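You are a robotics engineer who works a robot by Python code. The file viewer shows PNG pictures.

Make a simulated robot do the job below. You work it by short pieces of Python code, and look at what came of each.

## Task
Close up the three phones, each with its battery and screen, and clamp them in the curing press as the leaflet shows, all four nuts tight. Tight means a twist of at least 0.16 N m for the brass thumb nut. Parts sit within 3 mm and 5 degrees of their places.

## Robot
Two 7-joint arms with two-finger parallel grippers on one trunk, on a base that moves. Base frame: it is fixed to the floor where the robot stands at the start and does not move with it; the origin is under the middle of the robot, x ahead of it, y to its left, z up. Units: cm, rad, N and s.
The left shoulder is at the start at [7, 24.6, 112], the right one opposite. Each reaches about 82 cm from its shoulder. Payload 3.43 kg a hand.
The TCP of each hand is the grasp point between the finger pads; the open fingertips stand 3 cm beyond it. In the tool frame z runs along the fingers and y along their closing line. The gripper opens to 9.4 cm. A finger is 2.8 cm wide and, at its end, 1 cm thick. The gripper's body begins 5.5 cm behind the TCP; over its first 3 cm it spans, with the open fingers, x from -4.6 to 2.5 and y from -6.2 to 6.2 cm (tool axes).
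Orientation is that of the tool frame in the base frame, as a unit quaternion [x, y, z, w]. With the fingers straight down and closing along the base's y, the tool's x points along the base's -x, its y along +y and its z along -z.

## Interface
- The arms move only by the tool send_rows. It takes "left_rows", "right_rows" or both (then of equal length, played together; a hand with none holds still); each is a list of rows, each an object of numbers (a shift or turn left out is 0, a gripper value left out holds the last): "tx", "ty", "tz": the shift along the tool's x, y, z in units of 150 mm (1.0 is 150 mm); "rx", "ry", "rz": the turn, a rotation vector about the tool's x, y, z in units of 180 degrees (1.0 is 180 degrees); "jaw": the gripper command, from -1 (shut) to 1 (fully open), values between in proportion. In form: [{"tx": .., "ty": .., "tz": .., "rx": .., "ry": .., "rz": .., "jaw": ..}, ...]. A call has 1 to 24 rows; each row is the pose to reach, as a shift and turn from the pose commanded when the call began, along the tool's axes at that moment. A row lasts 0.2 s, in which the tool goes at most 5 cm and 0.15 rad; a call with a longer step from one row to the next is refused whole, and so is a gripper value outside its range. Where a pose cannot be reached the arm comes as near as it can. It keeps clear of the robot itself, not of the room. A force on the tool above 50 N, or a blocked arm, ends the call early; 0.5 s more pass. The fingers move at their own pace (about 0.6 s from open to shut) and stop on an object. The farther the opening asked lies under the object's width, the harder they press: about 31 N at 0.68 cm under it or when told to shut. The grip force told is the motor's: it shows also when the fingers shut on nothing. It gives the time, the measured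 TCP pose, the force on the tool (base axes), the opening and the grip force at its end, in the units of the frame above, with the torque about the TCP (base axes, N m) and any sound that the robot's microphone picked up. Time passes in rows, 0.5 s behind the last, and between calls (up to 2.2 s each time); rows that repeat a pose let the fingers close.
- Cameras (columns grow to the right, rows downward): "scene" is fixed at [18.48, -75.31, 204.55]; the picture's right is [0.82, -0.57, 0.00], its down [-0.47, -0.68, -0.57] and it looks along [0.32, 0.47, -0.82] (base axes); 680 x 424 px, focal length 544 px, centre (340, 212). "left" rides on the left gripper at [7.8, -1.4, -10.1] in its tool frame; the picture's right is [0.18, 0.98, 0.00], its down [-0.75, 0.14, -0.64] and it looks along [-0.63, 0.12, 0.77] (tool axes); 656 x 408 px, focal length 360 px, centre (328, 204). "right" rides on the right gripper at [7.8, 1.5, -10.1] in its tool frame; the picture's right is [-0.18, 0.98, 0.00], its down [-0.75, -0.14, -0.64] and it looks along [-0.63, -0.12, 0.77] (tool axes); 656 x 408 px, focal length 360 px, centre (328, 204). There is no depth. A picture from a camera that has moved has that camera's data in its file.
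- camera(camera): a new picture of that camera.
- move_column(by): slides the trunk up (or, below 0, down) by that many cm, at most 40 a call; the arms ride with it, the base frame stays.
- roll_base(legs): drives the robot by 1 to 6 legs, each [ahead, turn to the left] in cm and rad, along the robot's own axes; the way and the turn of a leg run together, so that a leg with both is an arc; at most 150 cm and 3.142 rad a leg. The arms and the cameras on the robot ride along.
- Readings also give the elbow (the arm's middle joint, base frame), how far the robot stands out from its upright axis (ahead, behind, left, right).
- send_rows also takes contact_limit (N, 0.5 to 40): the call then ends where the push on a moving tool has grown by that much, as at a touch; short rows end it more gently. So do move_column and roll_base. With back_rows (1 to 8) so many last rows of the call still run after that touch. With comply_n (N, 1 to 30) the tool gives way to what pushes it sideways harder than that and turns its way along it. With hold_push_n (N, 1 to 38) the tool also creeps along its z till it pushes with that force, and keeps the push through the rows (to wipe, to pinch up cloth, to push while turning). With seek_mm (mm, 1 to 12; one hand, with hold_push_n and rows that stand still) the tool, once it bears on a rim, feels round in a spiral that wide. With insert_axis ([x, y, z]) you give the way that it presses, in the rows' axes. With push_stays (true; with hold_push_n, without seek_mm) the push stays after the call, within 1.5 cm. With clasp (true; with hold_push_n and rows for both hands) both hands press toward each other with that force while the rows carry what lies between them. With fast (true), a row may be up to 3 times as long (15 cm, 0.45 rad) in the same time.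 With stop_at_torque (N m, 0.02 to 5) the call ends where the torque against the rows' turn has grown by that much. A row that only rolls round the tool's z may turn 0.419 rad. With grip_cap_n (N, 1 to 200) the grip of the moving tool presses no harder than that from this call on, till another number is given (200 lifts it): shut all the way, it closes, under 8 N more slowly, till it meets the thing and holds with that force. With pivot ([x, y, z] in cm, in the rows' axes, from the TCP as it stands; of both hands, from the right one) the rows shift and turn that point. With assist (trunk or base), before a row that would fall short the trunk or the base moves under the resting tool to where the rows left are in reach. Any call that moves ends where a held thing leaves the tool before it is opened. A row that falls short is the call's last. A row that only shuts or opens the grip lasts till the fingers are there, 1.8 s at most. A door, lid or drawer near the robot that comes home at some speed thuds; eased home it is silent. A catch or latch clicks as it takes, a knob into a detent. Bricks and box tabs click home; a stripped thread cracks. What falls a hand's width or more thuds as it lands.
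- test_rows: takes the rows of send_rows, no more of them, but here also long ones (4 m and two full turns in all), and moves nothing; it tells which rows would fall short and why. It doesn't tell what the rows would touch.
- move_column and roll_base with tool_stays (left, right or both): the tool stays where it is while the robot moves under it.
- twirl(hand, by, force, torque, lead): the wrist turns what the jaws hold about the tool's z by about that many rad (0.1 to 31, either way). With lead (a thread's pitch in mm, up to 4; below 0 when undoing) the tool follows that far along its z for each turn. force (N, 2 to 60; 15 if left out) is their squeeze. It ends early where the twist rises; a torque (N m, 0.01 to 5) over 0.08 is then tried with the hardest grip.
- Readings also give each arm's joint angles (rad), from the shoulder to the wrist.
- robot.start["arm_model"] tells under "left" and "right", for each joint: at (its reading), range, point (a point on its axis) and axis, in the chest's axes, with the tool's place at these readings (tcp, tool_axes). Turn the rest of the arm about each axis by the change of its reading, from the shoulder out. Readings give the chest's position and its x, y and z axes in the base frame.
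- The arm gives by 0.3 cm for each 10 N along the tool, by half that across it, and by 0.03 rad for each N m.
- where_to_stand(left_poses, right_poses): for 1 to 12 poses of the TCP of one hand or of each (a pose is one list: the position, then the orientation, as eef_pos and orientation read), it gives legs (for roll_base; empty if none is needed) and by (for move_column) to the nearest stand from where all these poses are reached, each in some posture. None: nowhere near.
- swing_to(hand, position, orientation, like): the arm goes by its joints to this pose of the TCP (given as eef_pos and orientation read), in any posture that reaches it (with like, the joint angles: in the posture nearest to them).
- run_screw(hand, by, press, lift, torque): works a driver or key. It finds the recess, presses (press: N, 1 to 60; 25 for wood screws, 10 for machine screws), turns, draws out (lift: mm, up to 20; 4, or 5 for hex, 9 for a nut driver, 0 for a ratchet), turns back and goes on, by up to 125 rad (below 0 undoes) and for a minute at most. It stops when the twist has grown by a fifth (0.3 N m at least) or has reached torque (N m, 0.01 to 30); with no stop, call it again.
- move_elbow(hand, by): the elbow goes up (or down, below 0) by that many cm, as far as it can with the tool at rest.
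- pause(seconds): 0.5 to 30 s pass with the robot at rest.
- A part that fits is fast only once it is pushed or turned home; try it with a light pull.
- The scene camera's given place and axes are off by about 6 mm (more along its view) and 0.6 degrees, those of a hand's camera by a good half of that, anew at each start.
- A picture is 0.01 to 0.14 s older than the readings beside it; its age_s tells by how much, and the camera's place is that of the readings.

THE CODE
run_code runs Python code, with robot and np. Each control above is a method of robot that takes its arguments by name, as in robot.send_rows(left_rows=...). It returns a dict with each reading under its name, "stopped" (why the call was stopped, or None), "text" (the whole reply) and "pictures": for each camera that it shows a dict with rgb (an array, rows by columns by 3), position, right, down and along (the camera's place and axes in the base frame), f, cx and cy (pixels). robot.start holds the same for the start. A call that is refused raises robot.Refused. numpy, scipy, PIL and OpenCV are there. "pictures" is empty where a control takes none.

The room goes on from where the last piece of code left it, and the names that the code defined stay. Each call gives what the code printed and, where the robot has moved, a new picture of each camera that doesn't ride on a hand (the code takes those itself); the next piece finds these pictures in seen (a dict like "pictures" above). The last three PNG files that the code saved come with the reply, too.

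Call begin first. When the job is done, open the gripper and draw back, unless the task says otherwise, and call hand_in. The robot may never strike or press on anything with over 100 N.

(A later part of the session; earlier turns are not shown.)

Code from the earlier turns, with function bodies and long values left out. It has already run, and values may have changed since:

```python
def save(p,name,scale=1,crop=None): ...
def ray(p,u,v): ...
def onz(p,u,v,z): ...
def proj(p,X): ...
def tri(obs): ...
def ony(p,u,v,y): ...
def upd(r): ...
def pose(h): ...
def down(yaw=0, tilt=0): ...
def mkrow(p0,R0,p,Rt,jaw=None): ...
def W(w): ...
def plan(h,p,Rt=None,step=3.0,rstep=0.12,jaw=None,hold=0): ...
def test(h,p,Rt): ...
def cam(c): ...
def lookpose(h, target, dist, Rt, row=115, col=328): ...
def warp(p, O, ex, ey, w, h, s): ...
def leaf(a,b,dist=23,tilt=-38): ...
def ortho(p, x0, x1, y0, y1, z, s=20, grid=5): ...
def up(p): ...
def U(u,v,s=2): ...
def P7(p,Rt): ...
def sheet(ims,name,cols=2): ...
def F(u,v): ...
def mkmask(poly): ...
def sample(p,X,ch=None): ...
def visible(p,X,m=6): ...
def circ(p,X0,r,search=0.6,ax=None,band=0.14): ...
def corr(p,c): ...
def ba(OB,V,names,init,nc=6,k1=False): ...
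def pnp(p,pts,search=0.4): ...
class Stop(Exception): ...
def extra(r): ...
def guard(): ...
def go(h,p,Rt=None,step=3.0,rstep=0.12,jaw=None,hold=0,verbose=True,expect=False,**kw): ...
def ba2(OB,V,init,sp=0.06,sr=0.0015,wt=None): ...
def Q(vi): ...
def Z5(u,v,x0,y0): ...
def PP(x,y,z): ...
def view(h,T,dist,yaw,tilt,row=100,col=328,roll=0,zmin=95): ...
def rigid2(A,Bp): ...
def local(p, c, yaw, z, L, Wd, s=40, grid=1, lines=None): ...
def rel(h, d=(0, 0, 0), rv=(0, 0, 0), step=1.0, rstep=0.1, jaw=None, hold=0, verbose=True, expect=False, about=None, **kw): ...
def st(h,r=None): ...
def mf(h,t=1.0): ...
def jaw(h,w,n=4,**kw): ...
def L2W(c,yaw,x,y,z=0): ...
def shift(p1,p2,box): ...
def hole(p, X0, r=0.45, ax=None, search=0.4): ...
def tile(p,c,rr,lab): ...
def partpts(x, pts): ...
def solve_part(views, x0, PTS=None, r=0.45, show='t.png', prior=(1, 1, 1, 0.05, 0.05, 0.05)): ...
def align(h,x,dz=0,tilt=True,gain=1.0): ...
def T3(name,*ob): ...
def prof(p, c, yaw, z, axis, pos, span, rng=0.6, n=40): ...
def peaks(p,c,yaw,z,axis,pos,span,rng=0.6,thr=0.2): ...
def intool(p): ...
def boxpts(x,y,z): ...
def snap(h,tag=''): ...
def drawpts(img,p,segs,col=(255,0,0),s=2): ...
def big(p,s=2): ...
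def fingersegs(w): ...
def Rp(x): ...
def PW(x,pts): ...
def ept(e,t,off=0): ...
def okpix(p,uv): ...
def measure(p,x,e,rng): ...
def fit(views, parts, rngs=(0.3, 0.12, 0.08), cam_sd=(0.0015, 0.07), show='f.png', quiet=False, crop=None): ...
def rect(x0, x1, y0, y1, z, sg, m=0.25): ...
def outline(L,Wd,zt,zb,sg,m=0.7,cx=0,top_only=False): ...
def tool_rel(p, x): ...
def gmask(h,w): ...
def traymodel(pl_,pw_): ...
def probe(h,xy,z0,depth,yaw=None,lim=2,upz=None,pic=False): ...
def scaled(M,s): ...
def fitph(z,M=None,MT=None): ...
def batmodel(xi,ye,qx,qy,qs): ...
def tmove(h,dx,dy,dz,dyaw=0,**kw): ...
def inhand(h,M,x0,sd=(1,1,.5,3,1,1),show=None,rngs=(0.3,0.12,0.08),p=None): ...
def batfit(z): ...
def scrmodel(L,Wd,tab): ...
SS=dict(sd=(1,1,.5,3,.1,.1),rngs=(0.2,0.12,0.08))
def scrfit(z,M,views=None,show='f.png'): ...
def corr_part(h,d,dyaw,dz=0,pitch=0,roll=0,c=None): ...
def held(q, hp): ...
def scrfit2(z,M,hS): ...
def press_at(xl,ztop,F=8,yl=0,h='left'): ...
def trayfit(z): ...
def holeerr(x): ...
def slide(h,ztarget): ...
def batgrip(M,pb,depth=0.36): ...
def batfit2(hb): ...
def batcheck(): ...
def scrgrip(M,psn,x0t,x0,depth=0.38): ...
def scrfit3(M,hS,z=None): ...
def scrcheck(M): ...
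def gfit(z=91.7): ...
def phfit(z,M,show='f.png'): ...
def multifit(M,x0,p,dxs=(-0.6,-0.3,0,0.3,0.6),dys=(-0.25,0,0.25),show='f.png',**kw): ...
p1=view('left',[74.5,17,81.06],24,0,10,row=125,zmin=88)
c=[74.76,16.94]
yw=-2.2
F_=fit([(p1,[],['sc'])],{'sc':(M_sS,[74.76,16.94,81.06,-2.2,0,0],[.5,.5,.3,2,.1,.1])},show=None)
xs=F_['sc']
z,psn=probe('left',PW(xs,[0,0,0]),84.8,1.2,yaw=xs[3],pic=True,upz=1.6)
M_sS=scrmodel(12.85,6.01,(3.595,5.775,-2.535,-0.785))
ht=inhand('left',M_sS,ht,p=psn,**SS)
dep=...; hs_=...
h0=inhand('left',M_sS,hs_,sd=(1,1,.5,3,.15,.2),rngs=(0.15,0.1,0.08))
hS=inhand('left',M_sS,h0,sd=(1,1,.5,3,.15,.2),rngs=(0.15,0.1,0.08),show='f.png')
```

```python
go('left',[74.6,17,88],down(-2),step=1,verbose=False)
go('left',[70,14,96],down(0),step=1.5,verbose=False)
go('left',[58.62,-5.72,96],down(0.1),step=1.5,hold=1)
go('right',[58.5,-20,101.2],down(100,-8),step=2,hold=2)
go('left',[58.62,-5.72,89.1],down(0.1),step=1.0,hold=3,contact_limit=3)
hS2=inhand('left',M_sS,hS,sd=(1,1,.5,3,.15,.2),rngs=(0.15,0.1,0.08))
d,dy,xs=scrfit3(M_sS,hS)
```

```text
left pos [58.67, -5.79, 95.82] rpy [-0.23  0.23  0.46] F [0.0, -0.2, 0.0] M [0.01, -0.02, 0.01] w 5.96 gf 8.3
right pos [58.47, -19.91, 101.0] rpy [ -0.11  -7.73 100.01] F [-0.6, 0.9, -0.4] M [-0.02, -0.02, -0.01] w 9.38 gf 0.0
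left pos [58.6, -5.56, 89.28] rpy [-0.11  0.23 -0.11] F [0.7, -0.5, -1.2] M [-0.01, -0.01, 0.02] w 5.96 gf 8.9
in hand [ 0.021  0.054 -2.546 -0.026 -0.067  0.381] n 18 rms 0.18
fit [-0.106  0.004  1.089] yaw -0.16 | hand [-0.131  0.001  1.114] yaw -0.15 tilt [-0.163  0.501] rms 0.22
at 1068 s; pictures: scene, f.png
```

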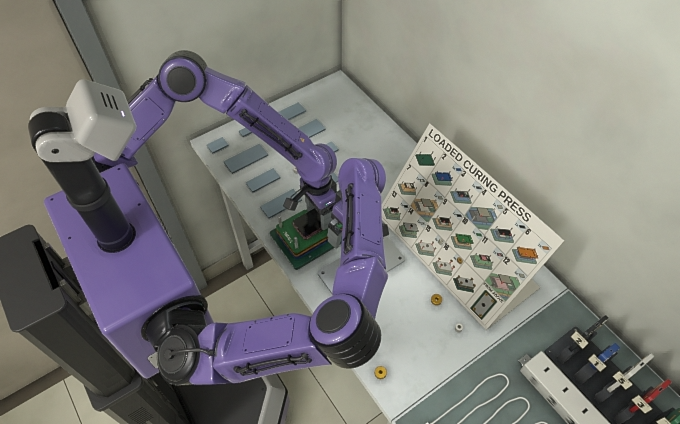

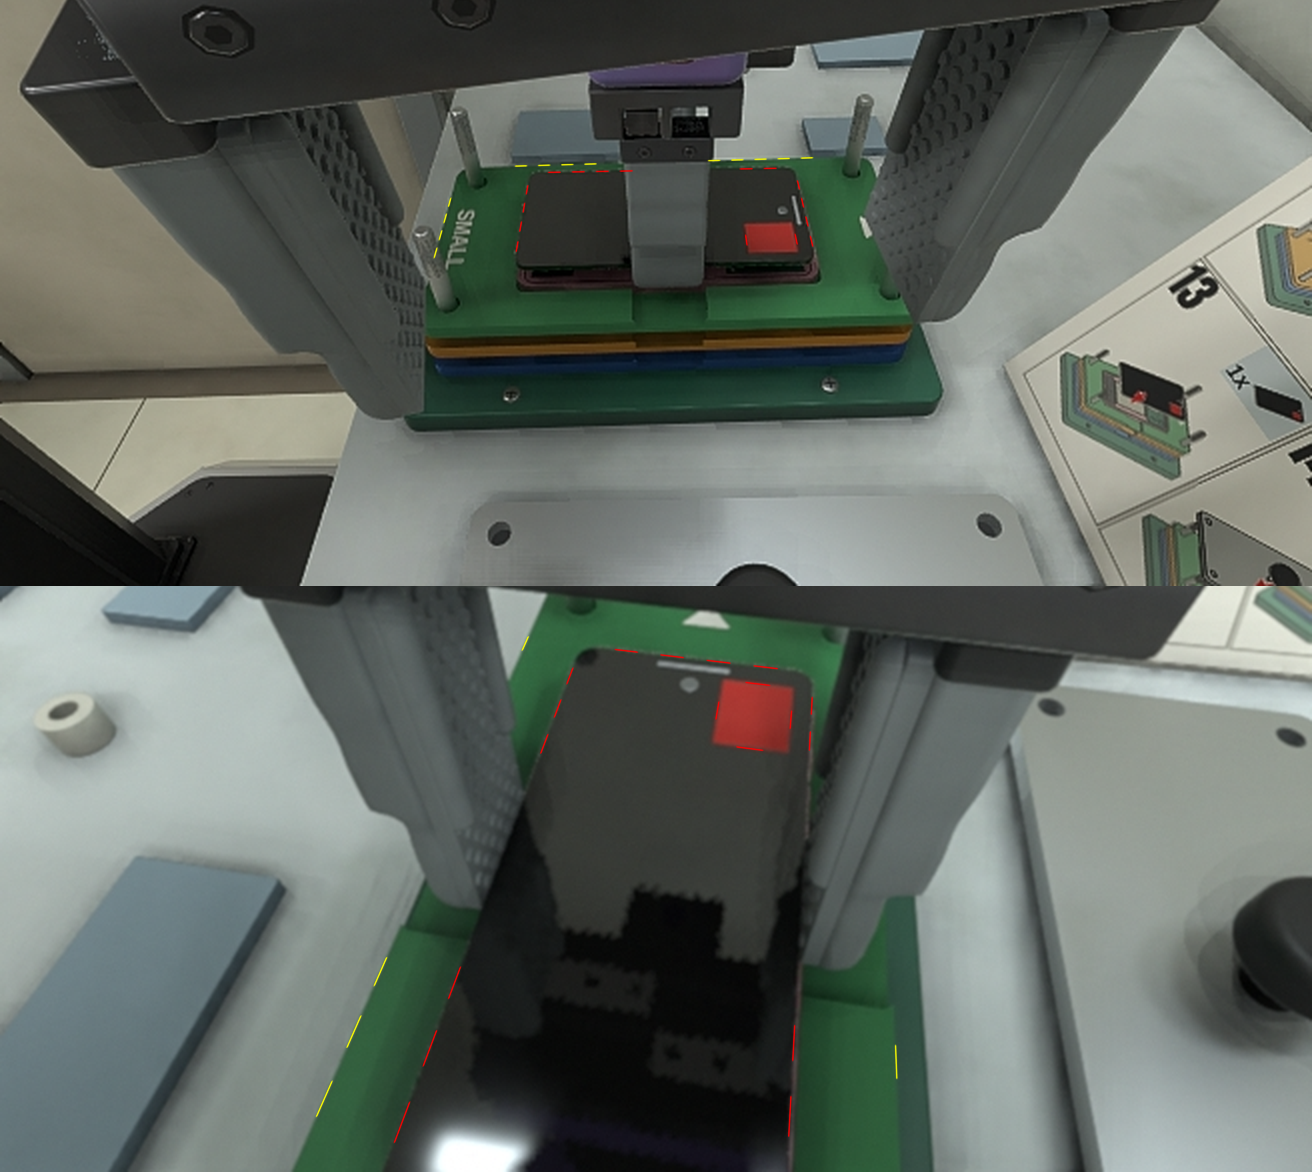

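```python
corr_part('left',d*0.6,dy*0.5,dz=-0.33,c=xs[:3]); d,dy,xs=scrfit3(M_sS,hS)
for i in range(6):
    if max(abs(d[0]),abs(d[1]))<0.035 and abs(dy)<0.22: break
    corr_part('left',np.clip(d*0.4,-0.03,0.03)*(np.abs(d)>0.03),dy*0.5*(abs(dy)>0.18),dz=(-0.02 if d[2]>0.7 else 0),c=xs[:3]); d,dy,xs=scrfit3(M_sS,hS)
print(mf('left',0.5))
```

```text
left pos [58.73, -5.68, 88.97] rpy [-0.11  0.23 -0.11] F [0.7, 0.0, 0.0] M [-0.01, 0.05, 0.02] w 5.96 gf 7.8
fit [ 0.062 -0.003  0.838] yaw -0.08 | hand [ 0.069 -0.002  0.848] yaw -0.11 tilt [-0.212  0.598] rms 0.24
left pos [58.68, -5.64, 88.94] rpy [-0.11  0.23 -0.11] F [-0.5, 0.4, -0.4] M [-0.04, 0.0, 0.01] w 5.96 gf 8.4
fit [0.005 0.03  0.807] yaw -0.08 | hand [0.019 0.034 0.81 ] yaw -0.11 tilt [-0.215  0.586] rms 0.24
[ 0.24 -0.18 -0.28]
at 1071 s; pictures: scene, f.png
```

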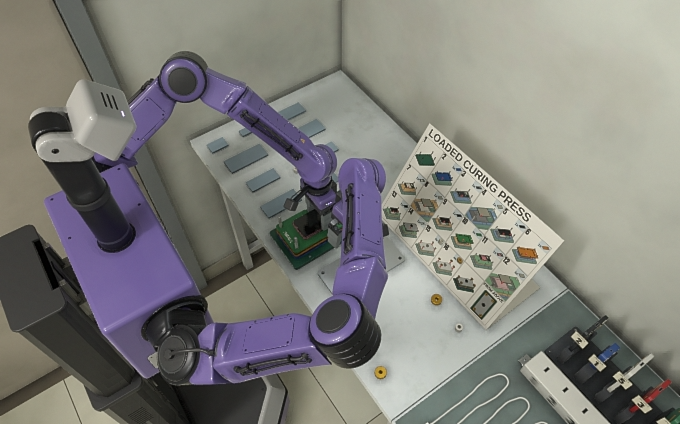

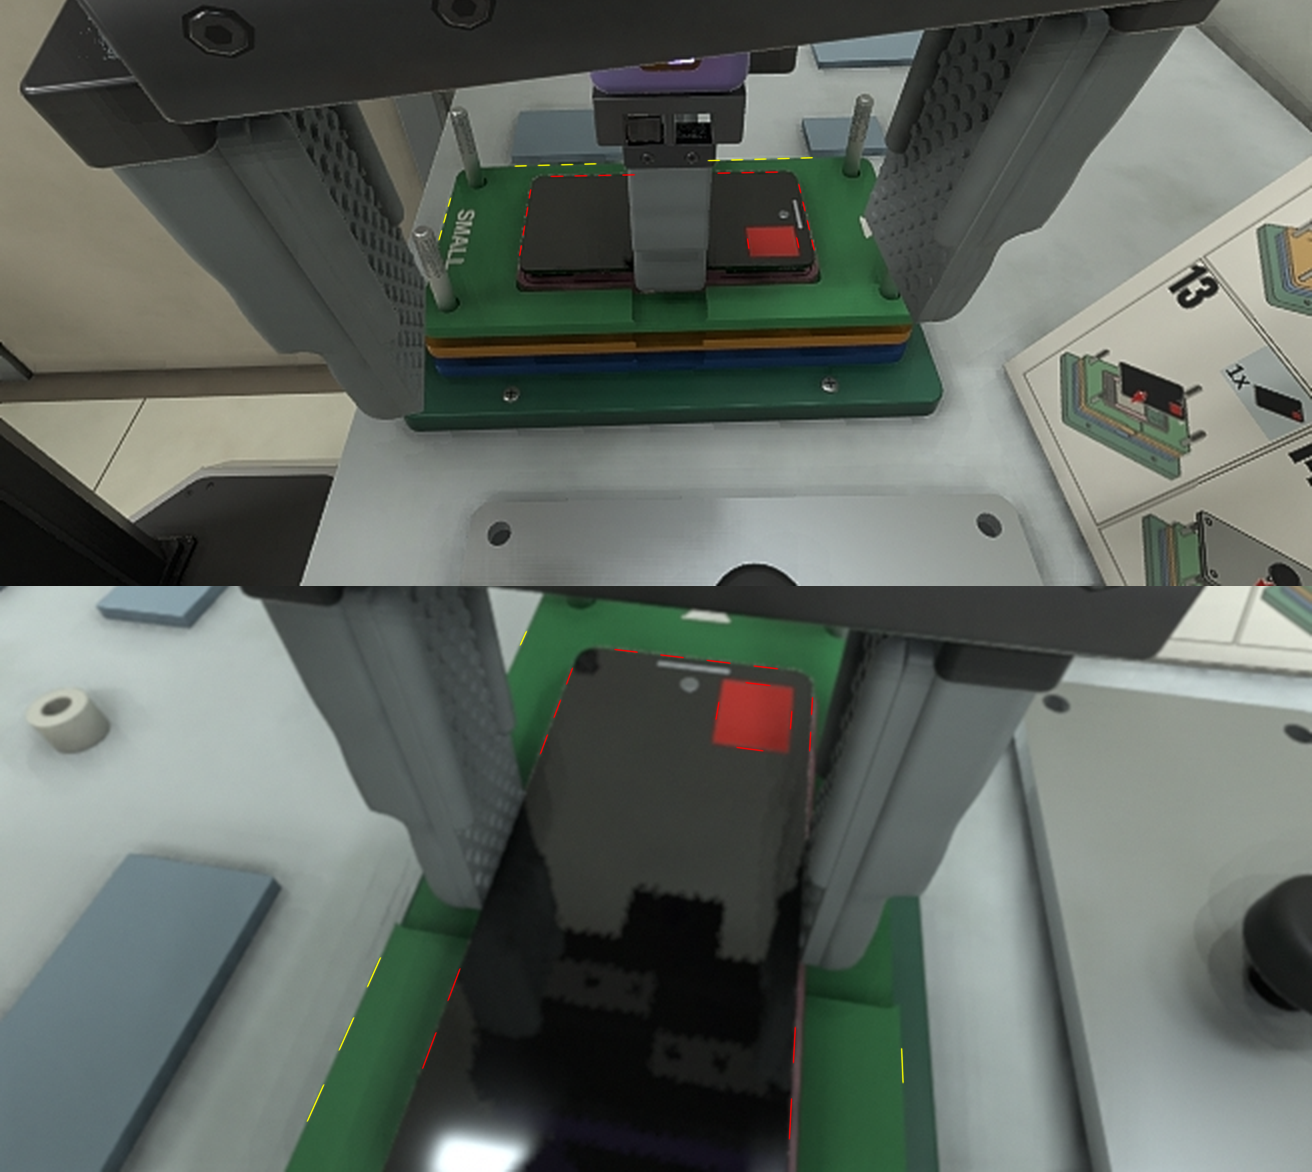

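```python
r=rel('left',(0,-0.01,-0.45),step=0.025,contact_limit=1.5,expect=True); print(mf('left',0.5))
d,dy,xs=scrfit3(M_sS,hS)
```

```text
['stopped in row 16 (left hand): the force on the tool changed by as much as was asked; the commanded pose now l']
left pos [58.63, -5.6, 88.6] rpy [-0.    0.23 -0.11] F [-0.9, 0.2, 0.0] M [0.0, 0.03, 0.02] w 5.96 gf 7.9
[-0.36  0.05  0.82]
fit [-0.048  0.035  0.491] yaw 0.01 | hand [-0.018  0.05   0.466] yaw -0.12 tilt [-0.174  0.528] rms 0.21
at 1075 s; pictures: scene, f.png
```

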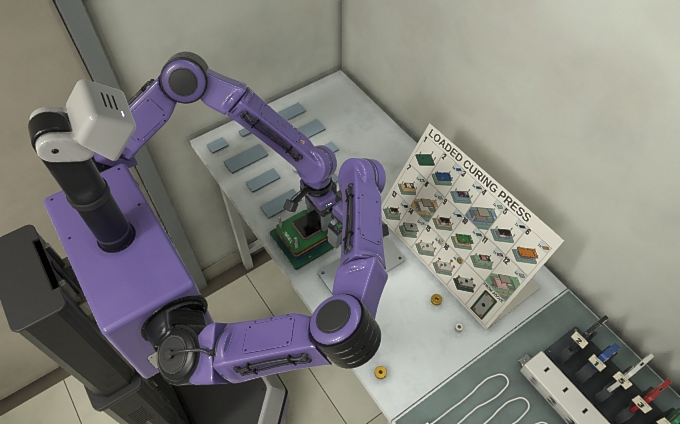

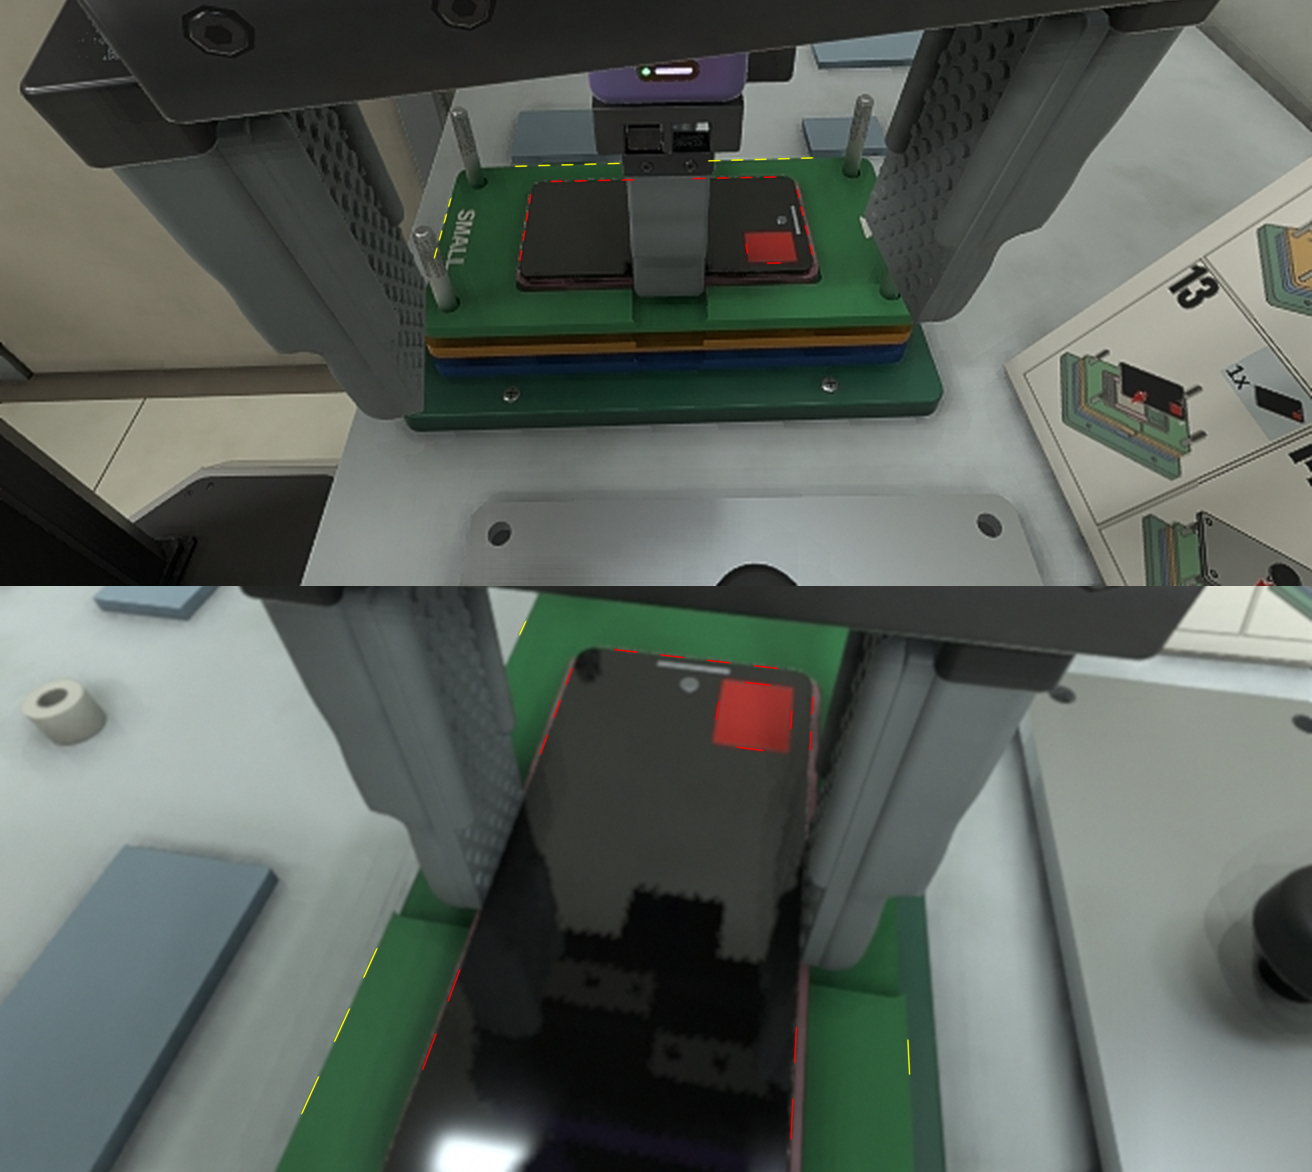

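```python
rel('left',(0.01,-0.02,0.04),hold=3); d,dy,xs=scrfit3(M_sS,hS)
for i in range(8):
    if max(abs(d[0]),abs(d[1]))<0.03 and abs(dy)<0.2 and d[2]<0.68: break
    corr_part('left',np.clip(d*0.35,-0.025,0.025)*(np.abs(d)>0.025),dy*0.5*(abs(dy)>0.18),dz=(-0.03 if d[2]>0.62 else 0),c=xs[:3]); d,dy,xs=scrfit3(M_sS,hS)
print(mf('left',0.5))
```

```text
left pos [58.6, -5.65, 88.61] rpy [-0.11  0.23 -0.11] F [-0.4, -0.9, -1.0] M [0.02, 0.04, -0.02] w 5.96 gf 7.9
fit [-0.089 -0.035  0.532] yaw -0.04 | hand [-0.068 -0.038  0.525] yaw -0.07 tilt [-0.258  0.601] rms 0.23
left pos [58.61, -5.65, 88.6] rpy [-0.11  0.23 -0.11] F [0.4, -0.1, 0.2] M [0.0, -0.01, 0.0] w 5.96 gf 7.9
fit [-0.082 -0.032  0.542] yaw -0.03 | hand [-0.052 -0.033  0.525] yaw -0.07 tilt [-0.266  0.597] rms 0.23
left pos [58.74, -5.61, 88.74] rpy [-0.11  0.23 -0.11] F [-0.4, -1.3, -0.7] M [-0.02, -0.01, -0.01] w 5.96 gf 7.8
fit [-0.03   0.032  0.502] yaw -0.08 | hand [-0.018  0.042  0.493] yaw -0.14 tilt [-0.247  0.574] rms 0.22
left pos [58.76, -5.67, 88.57] rpy [-0.11  0.23 -0.11] F [0.0, -0.6, 0.2] M [-0.03, -0.01, 0.04] w 5.96 gf 7.9
fit [ 0.046 -0.027  0.474] yaw -0.11 | hand [ 0.058 -0.028  0.468] yaw -0.14 tilt [-0.184  0.535] rms 0.22
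left pos [58.76, -5.66, 88.57] rpy [-0.11  0.23 -0.11] F [0.0, 0.8, 0.6] M [-0.04, 0.04, 0.0] w 5.96 gf 7.5
fit [ 0.048 -0.025  0.48 ] yaw -0.11 | hand [ 0.064 -0.025  0.47 ] yaw -0.14 tilt [-0.182  0.532] rms 0.21
left pos [58.67, -5.55, 88.62] rpy [-0.11  0.23 -0.11] F [0.2, -0.4, -0.6] M [0.0, 0.0, 0.0] w 5.96 gf 8.4
fit [-0.014  0.014  0.472] yaw -0.06 | hand [-0.008  0.018  0.47 ] yaw -0.1 tilt [-0.152  0.536] rms 0.21
[ 0.02 -0.44 -0.8 ]
at 1081 s; pictures: scene, f.png
```

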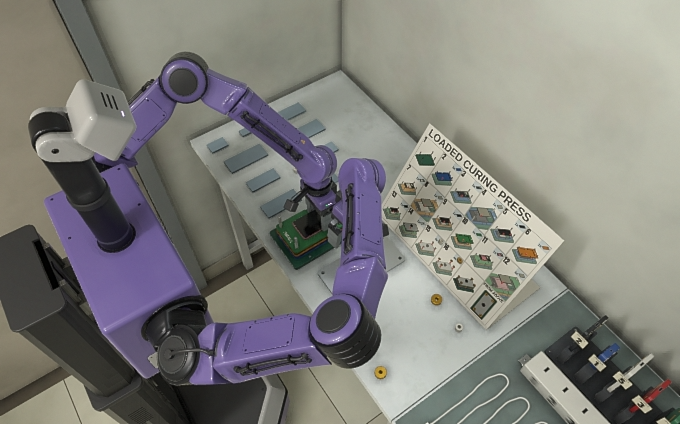

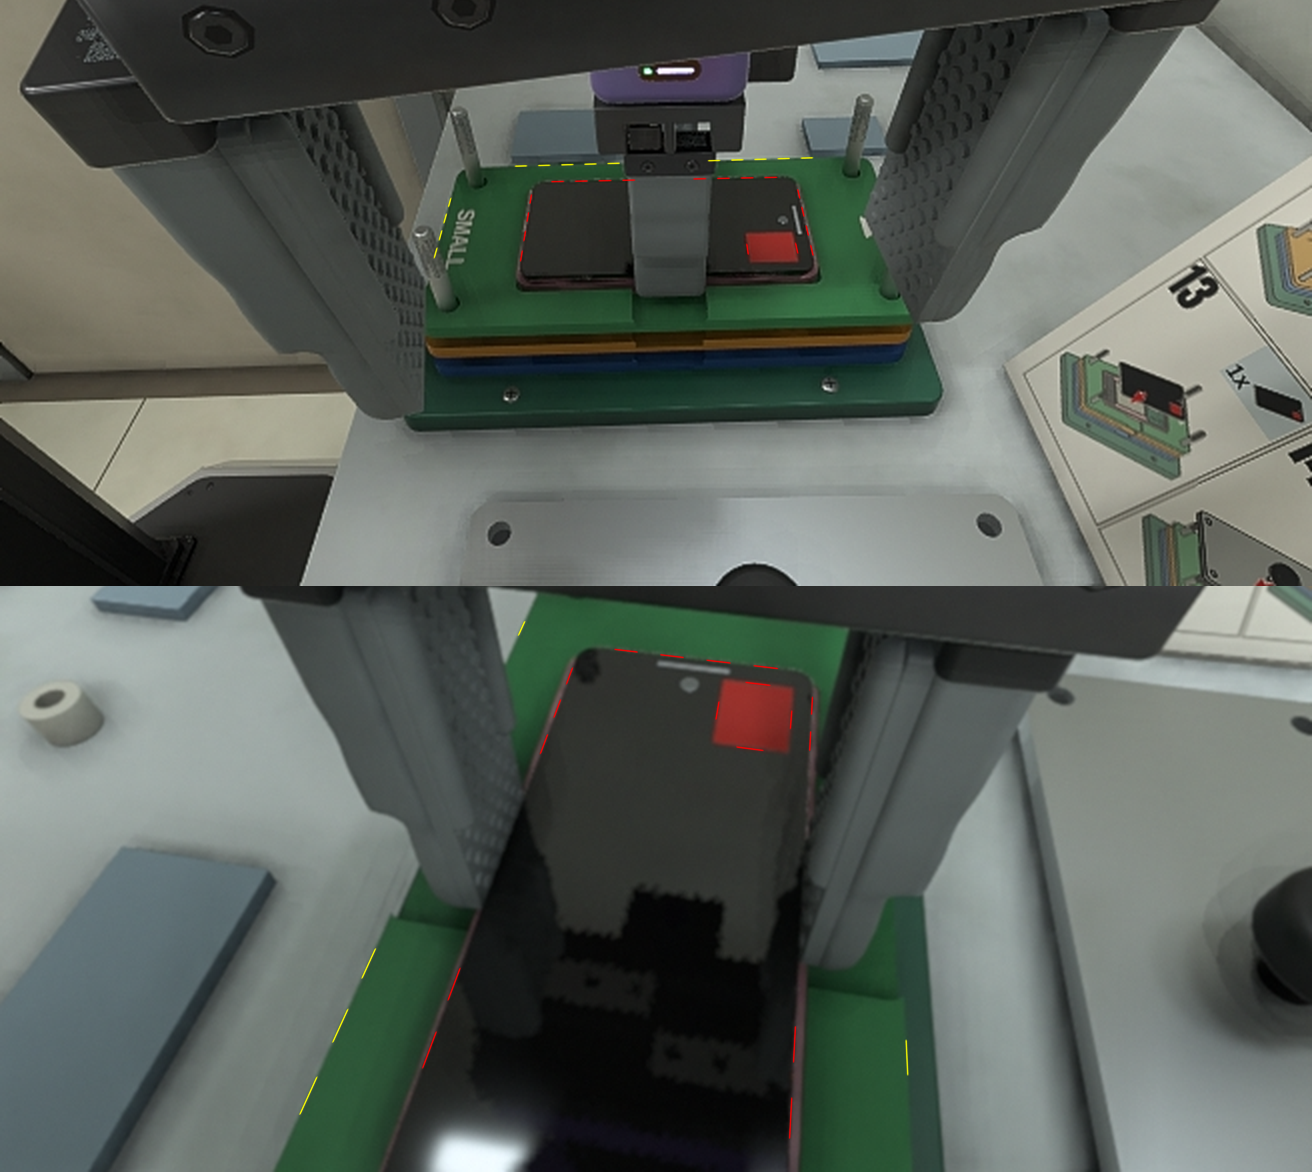

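```python
jaw('left',6.8,n=6)
rel('left',(0,0,1.0),step=0.3); rel('left',(0,0,3),step=1,hold=2)
scrcheck(M_sS)
```

```text
left pos [58.67, -5.57, 88.6] rpy [ 0.23  0.   -0.11] F [-0.2, -0.5, -0.7] M [-0.02, 0.0, 0.02] w 6.78 gf 0.0
left pos [58.76, -5.68, 89.68] rpy [ 0.23  0.   -0.11] F [0.0, 0.8, 0.0] M [-0.03, -0.01, 0.01] w 6.78 gf 0.1
left pos [58.7, -5.55, 92.49] rpy [ 0.23  0.   -0.11] F [-0.2, -0.1, -0.1] M [-0.05, -0.03, -0.01] w 6.78 gf 0.0
sc [58.582 -5.636 85.828  0.428  0.222  0.384] sd [0.02 0.02 0.03 0.13 0.51 0.28] n [17, 24] rms 0.28
tr [58.605 -5.689 85.423  0.12   0.    -0.001] sd [0.01 0.01 0.02 0.05 0.01 0.01] n [12, 10] rms 0.18
circles [('sNR', 0.68), ('sFR', 0.27), ('hNL', 0.12), ('hFL', 0.03)] cam [[0.02, 0.06, 0.08], [-0.09, 0.08, -0.02]]
off [-0.013  0.042  0.288  0.369  0.222  0.384]
at 1084 s; pictures: scene, a.png
```

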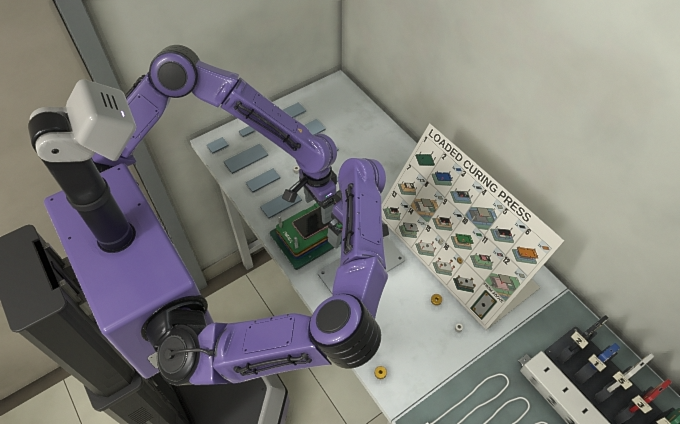

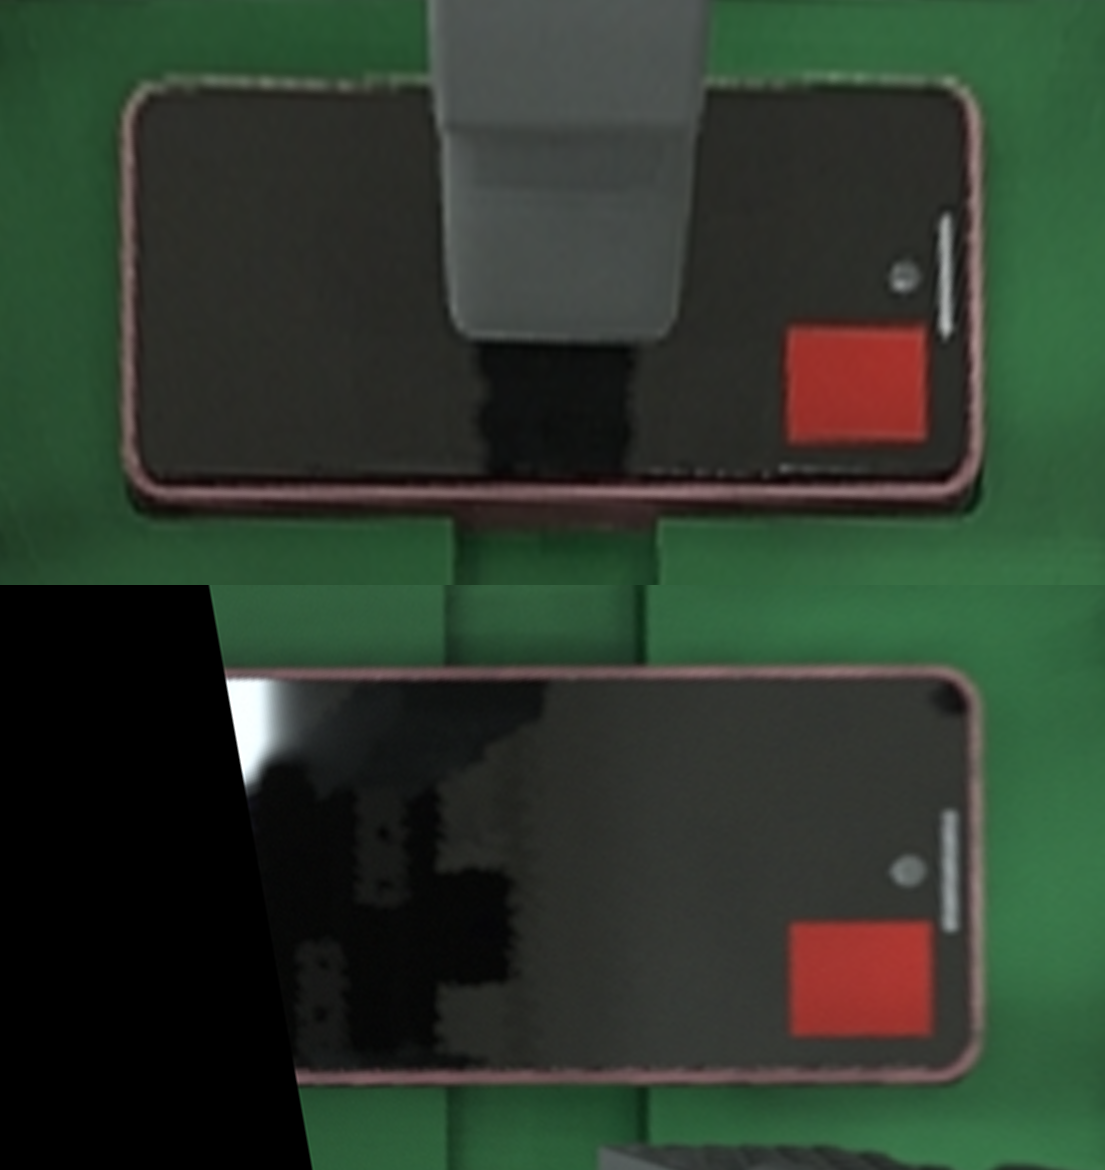

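```python
jaw('left',0.6,n=6)
for xl,yl in ((0,0),(-4,0),(4,0),(0,1.2),(0,-1.2)): press_at(xl,85.8,F=6,yl=yl)
go('left',[58.6,-5.65,93.2],down(0),hold=2,step=1.5)
jaw('left',7.3,n=5)
scrcheck(M_sS)
```

```text
left pos [58.69, -5.57, 92.5] rpy [ 0.11 -0.23 -0.11] F [-1.1, 0.8, -0.2] M [-0.01, 0.01, 0.0] w 0.54 gf 0.0
['stopped in row 20 (left hand): the force on the tool changed by as much as was asked; the commanded pose now l']
0 touch z 88.72 pressed z 88.7 [0.61, -0.01, 4.59] []
['stopped in row 20 (left hand): the force on the tool changed by as much as was asked; the commanded pose now l']
-4 touch z 88.84 pressed z 88.82 [-0.36, 0.55, 4.44] []
['stopped in row 18 (left hand): the force on the tool changed by as much as was asked; the commanded pose now l']
4 touch z 88.72 pressed z 88.69 [0.29, -0.2, 4.63] []
['stopped in row 18 (left hand): the force on the tool changed by as much as was asked; the commanded pose now l']
0 touch z 88.74 pressed z 88.71 [0.5, -0.2, 4.67] []
['stopped in row 16 (left hand): the force on the tool changed by as much as was asked; the commanded pose now l']
0 touch z 88.69 pressed z 88.65 [0.26, 0.18, 4.97] []
left pos [58.67, -5.63, 93.28] rpy [0.23 0.11 0.11] F [-0.9, 0.8, 0.6] M [0.0, 0.02, -0.01] w 0.52 gf 0.0
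left pos [58.7, -5.66, 93.25] rpy [0.11 0.11 0.11] F [0.1, -0.9, 0.4] M [-0.02, -0.02, -0.03] w 7.35 gf 0.0
sc [58.513 -5.584 85.79   0.358 -0.631 -0.106] sd [0.02 0.05 0.04 0.3  0.47 0.32] n [18, 6] rms 0.19
tr [58.599 -5.695 85.42   0.117  0.     0.   ] sd [0.01 0.01 0.02 0.05 0.01 0.01] n [13, 5] rms 0.16
circles [('sNR', 0.57), ('sFR', 0.36), ('hNL', 0.07), ('hFL', 0.04)] cam [[0.03, 0.05, 0.1], [-0.0, 0.06, -0.02]]
off [-0.082  0.094  0.25   0.299 -0.631 -0.106]
at 1131 s; pictures: scene, a.png
```

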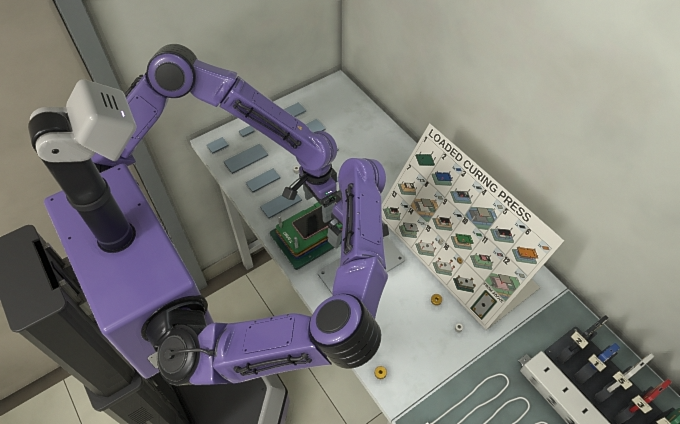

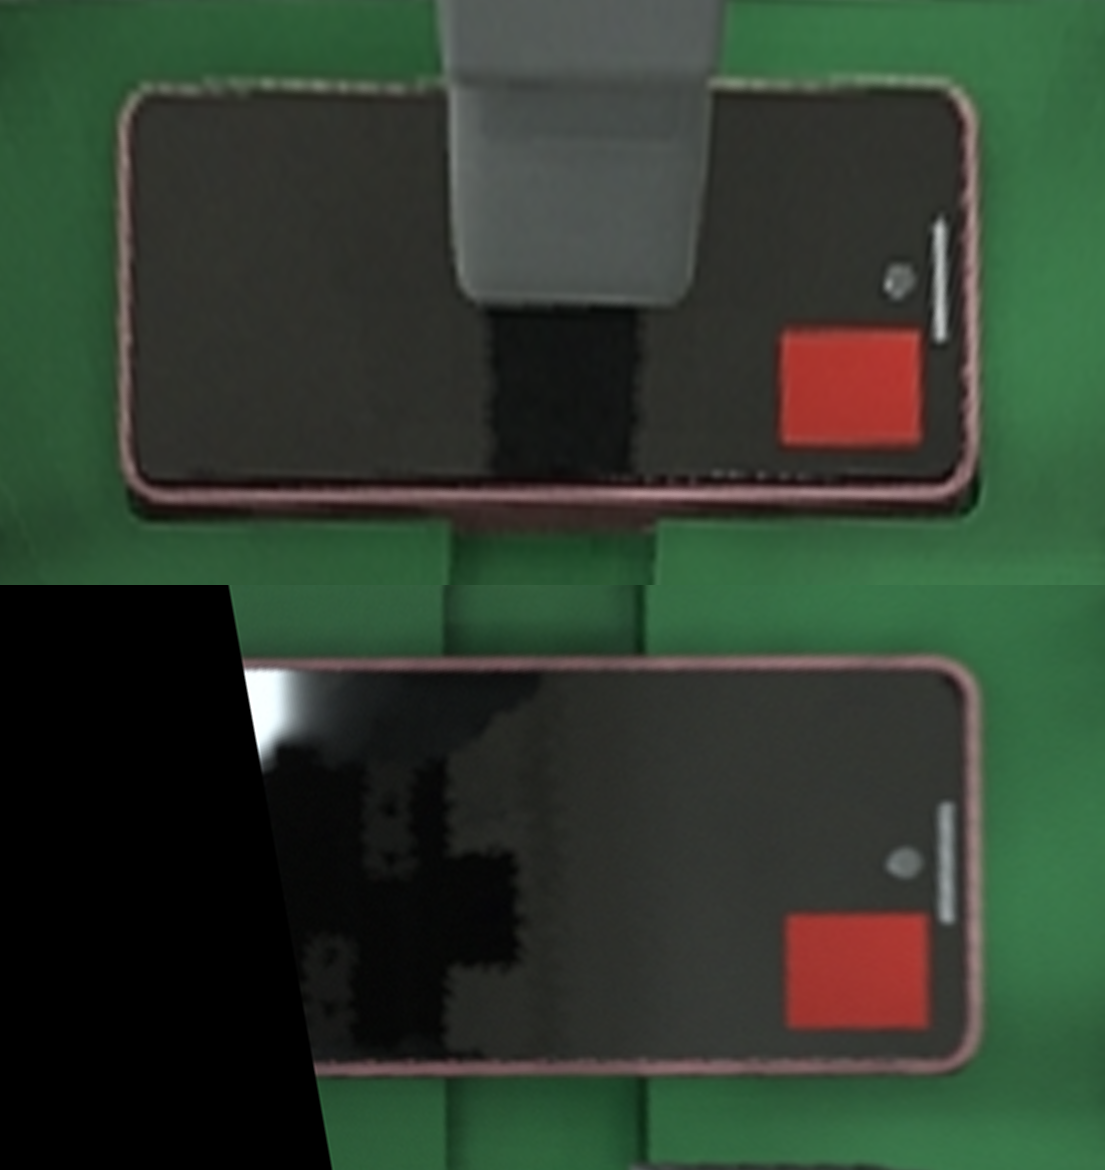

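```python
go('left',[58.6,-5.65,98],down(0),step=2,jaw=1,verbose=False)
p1=view('left',[53.5,-5.7,85.8],21,0,0,row=110,zmin=94); st('left')
p2=view('left',[54,-5.7,85.8],25,0,-28,row=120,zmin=94); st('left')
b=snap('right')
sheet([big(p1,4)[900:1560,700:2000],big(p2,4)[850:1510,700:2000]],'a.png',1); save(big(b,4)[700:1150,850:1800],'b.png')
```

```text
left pos [52.45, -5.87, 94.68] rpy [-0.57 -0.11  0.  ] F [-0.5, -0.5, -0.4] M [-0.02, -0.02, 0.01] w 9.4 gf 0.0
left pos [45.41, -6.46, 94.87] rpy [  0.31 -27.77  -0.31] F [0.0, -0.2, 0.3] M [0.0, 0.01, -0.02] w 9.4 gf 0.1
at 1135 s; pictures: scene, a.png, b.png
```

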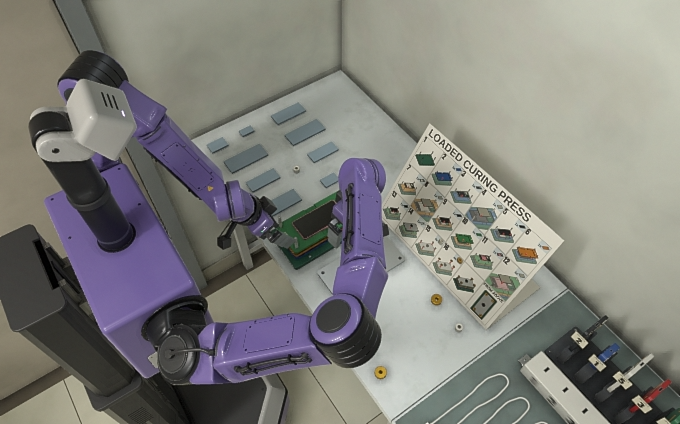

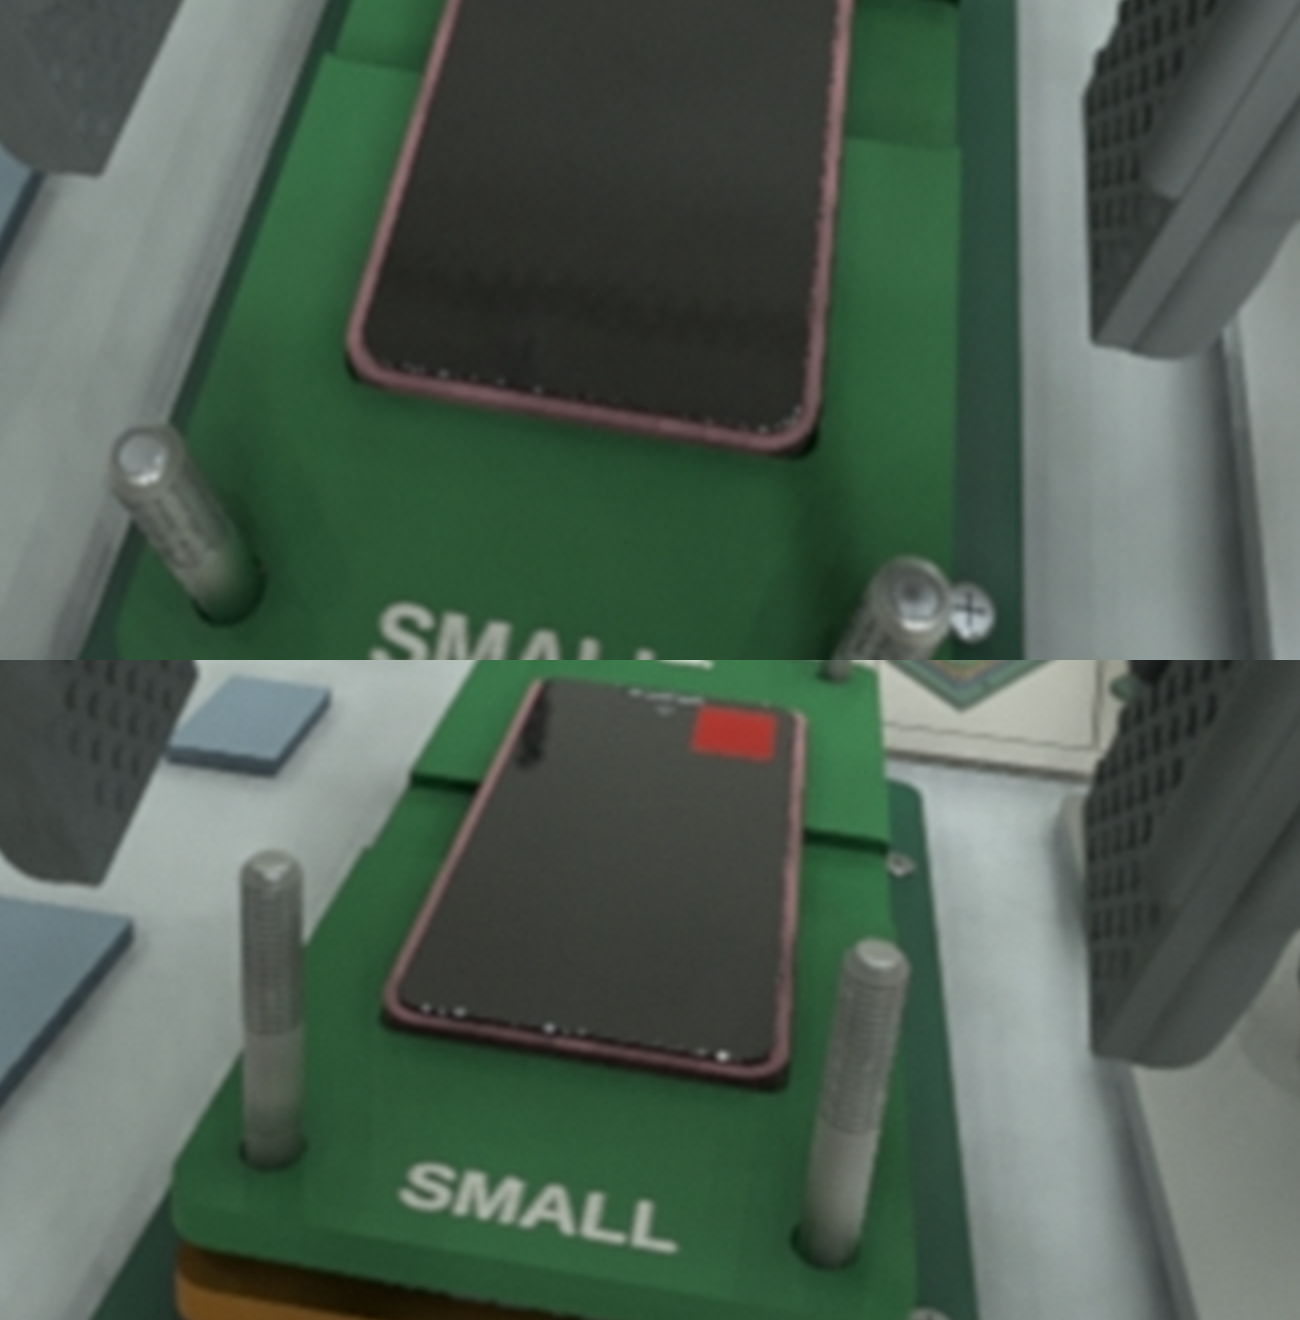

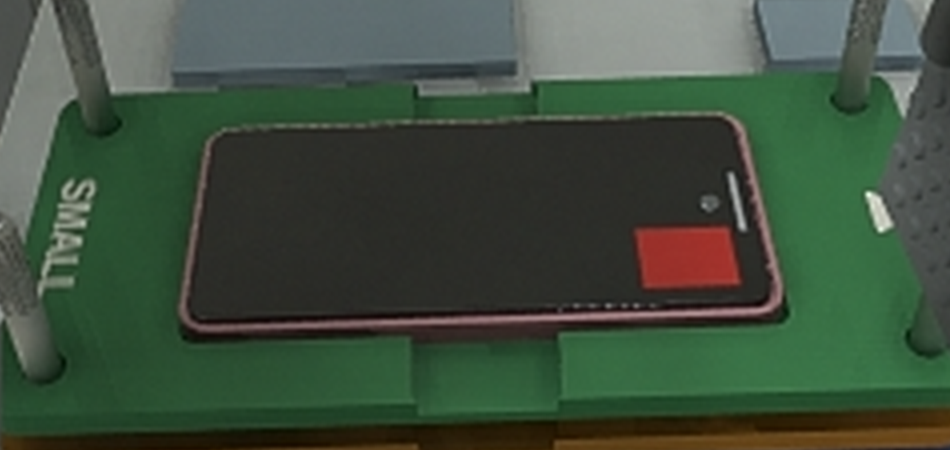

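```python
go('left',[50,4,102],down(0),step=2.5,verbose=False)
go('right',[58,-24,102],down(0,-15),step=2.5,verbose=False)
l1=view('right',[77.5,-22,85],25,0,-22,row=110,zmin=92); st('right')
l2=view('right',[77.5,-36,85],25,0,-22,row=110,zmin=92); st('right')
save(big(l1),'a.png'); save(big(l2),'b.png')
```

```text
right pos [70.3, -21.62, 95.62] rpy [ -0.31 -22.01   0.41] F [0.3, 0.0, 0.4] M [0.03, 0.0, -0.03] w 9.38 gf 0.1
right pos [70.3, -35.39, 95.6] rpy [ -0.07 -22.04  -0.22] F [-0.5, 0.5, -0.6] M [-0.01, 0.04, -0.01] w 9.38 gf 0.0
at 1144 s; pictures: scene, a.png, b.png
```

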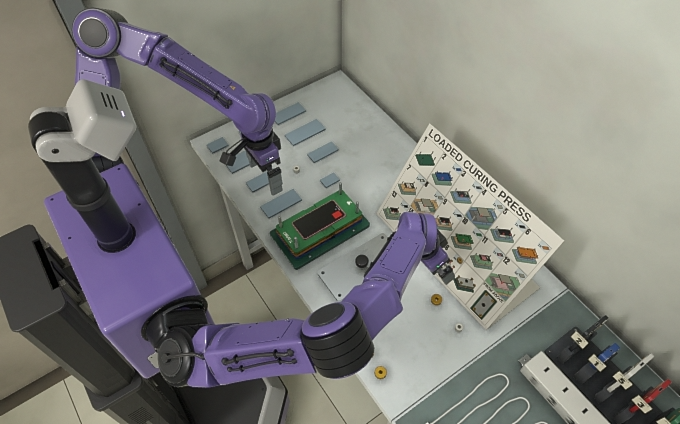

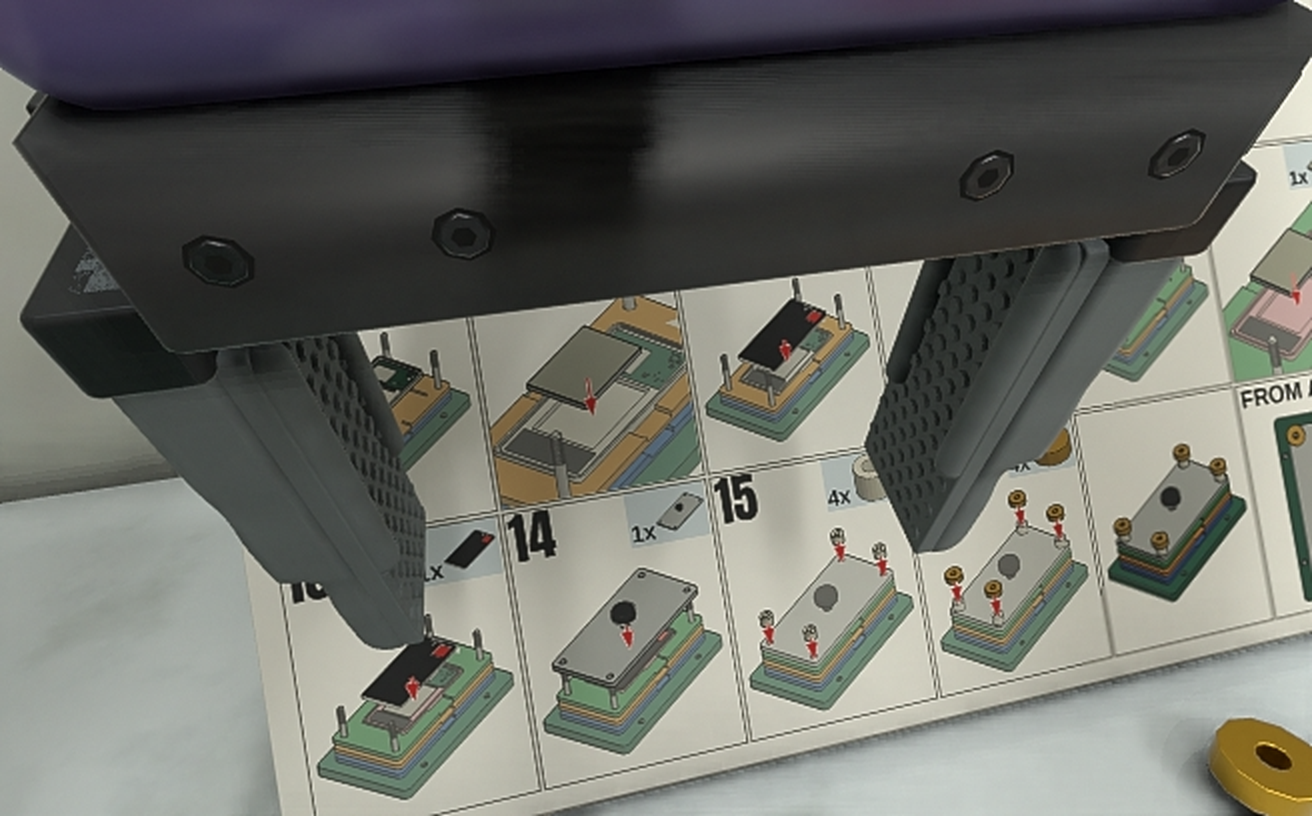

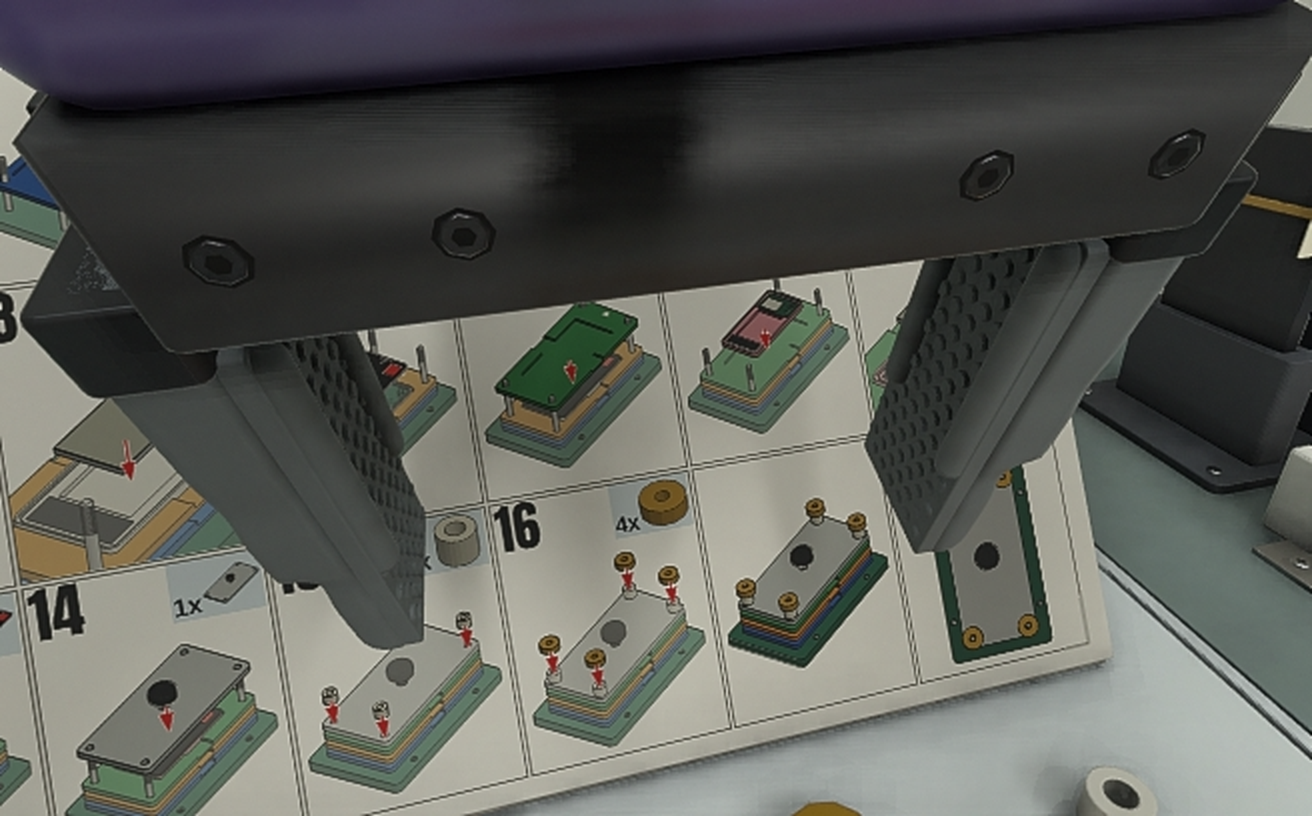

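```python
go('right',[62,-24,100],down(0,-10),step=2.5,verbose=False)
k1=view('right',[61.2,-21.25,82],24,0,0,row=110,zmin=90); st('right')
k2=view('right',[61.2,-21.25,82.5],26,0,-35,row=120,zmin=88); st('right')
save(big(k1),'a.png'); save(big(k2),'b.png')
```

```text
right pos [58.97, -20.57, 93.72] rpy [-0.11  0.23  0.11] F [0.1, -0.7, -1.0] M [-0.01, 0.03, -0.01] w 9.38 gf 0.0
right pos [50.66, -20.67, 91.1] rpy [  0.01 -34.91   0.36] F [-0.1, 0.2, 1.0] M [0.03, 0.01, 0.01] w 9.38 gf 0.0
at 1149 s; pictures: scene, a.png, b.png
```

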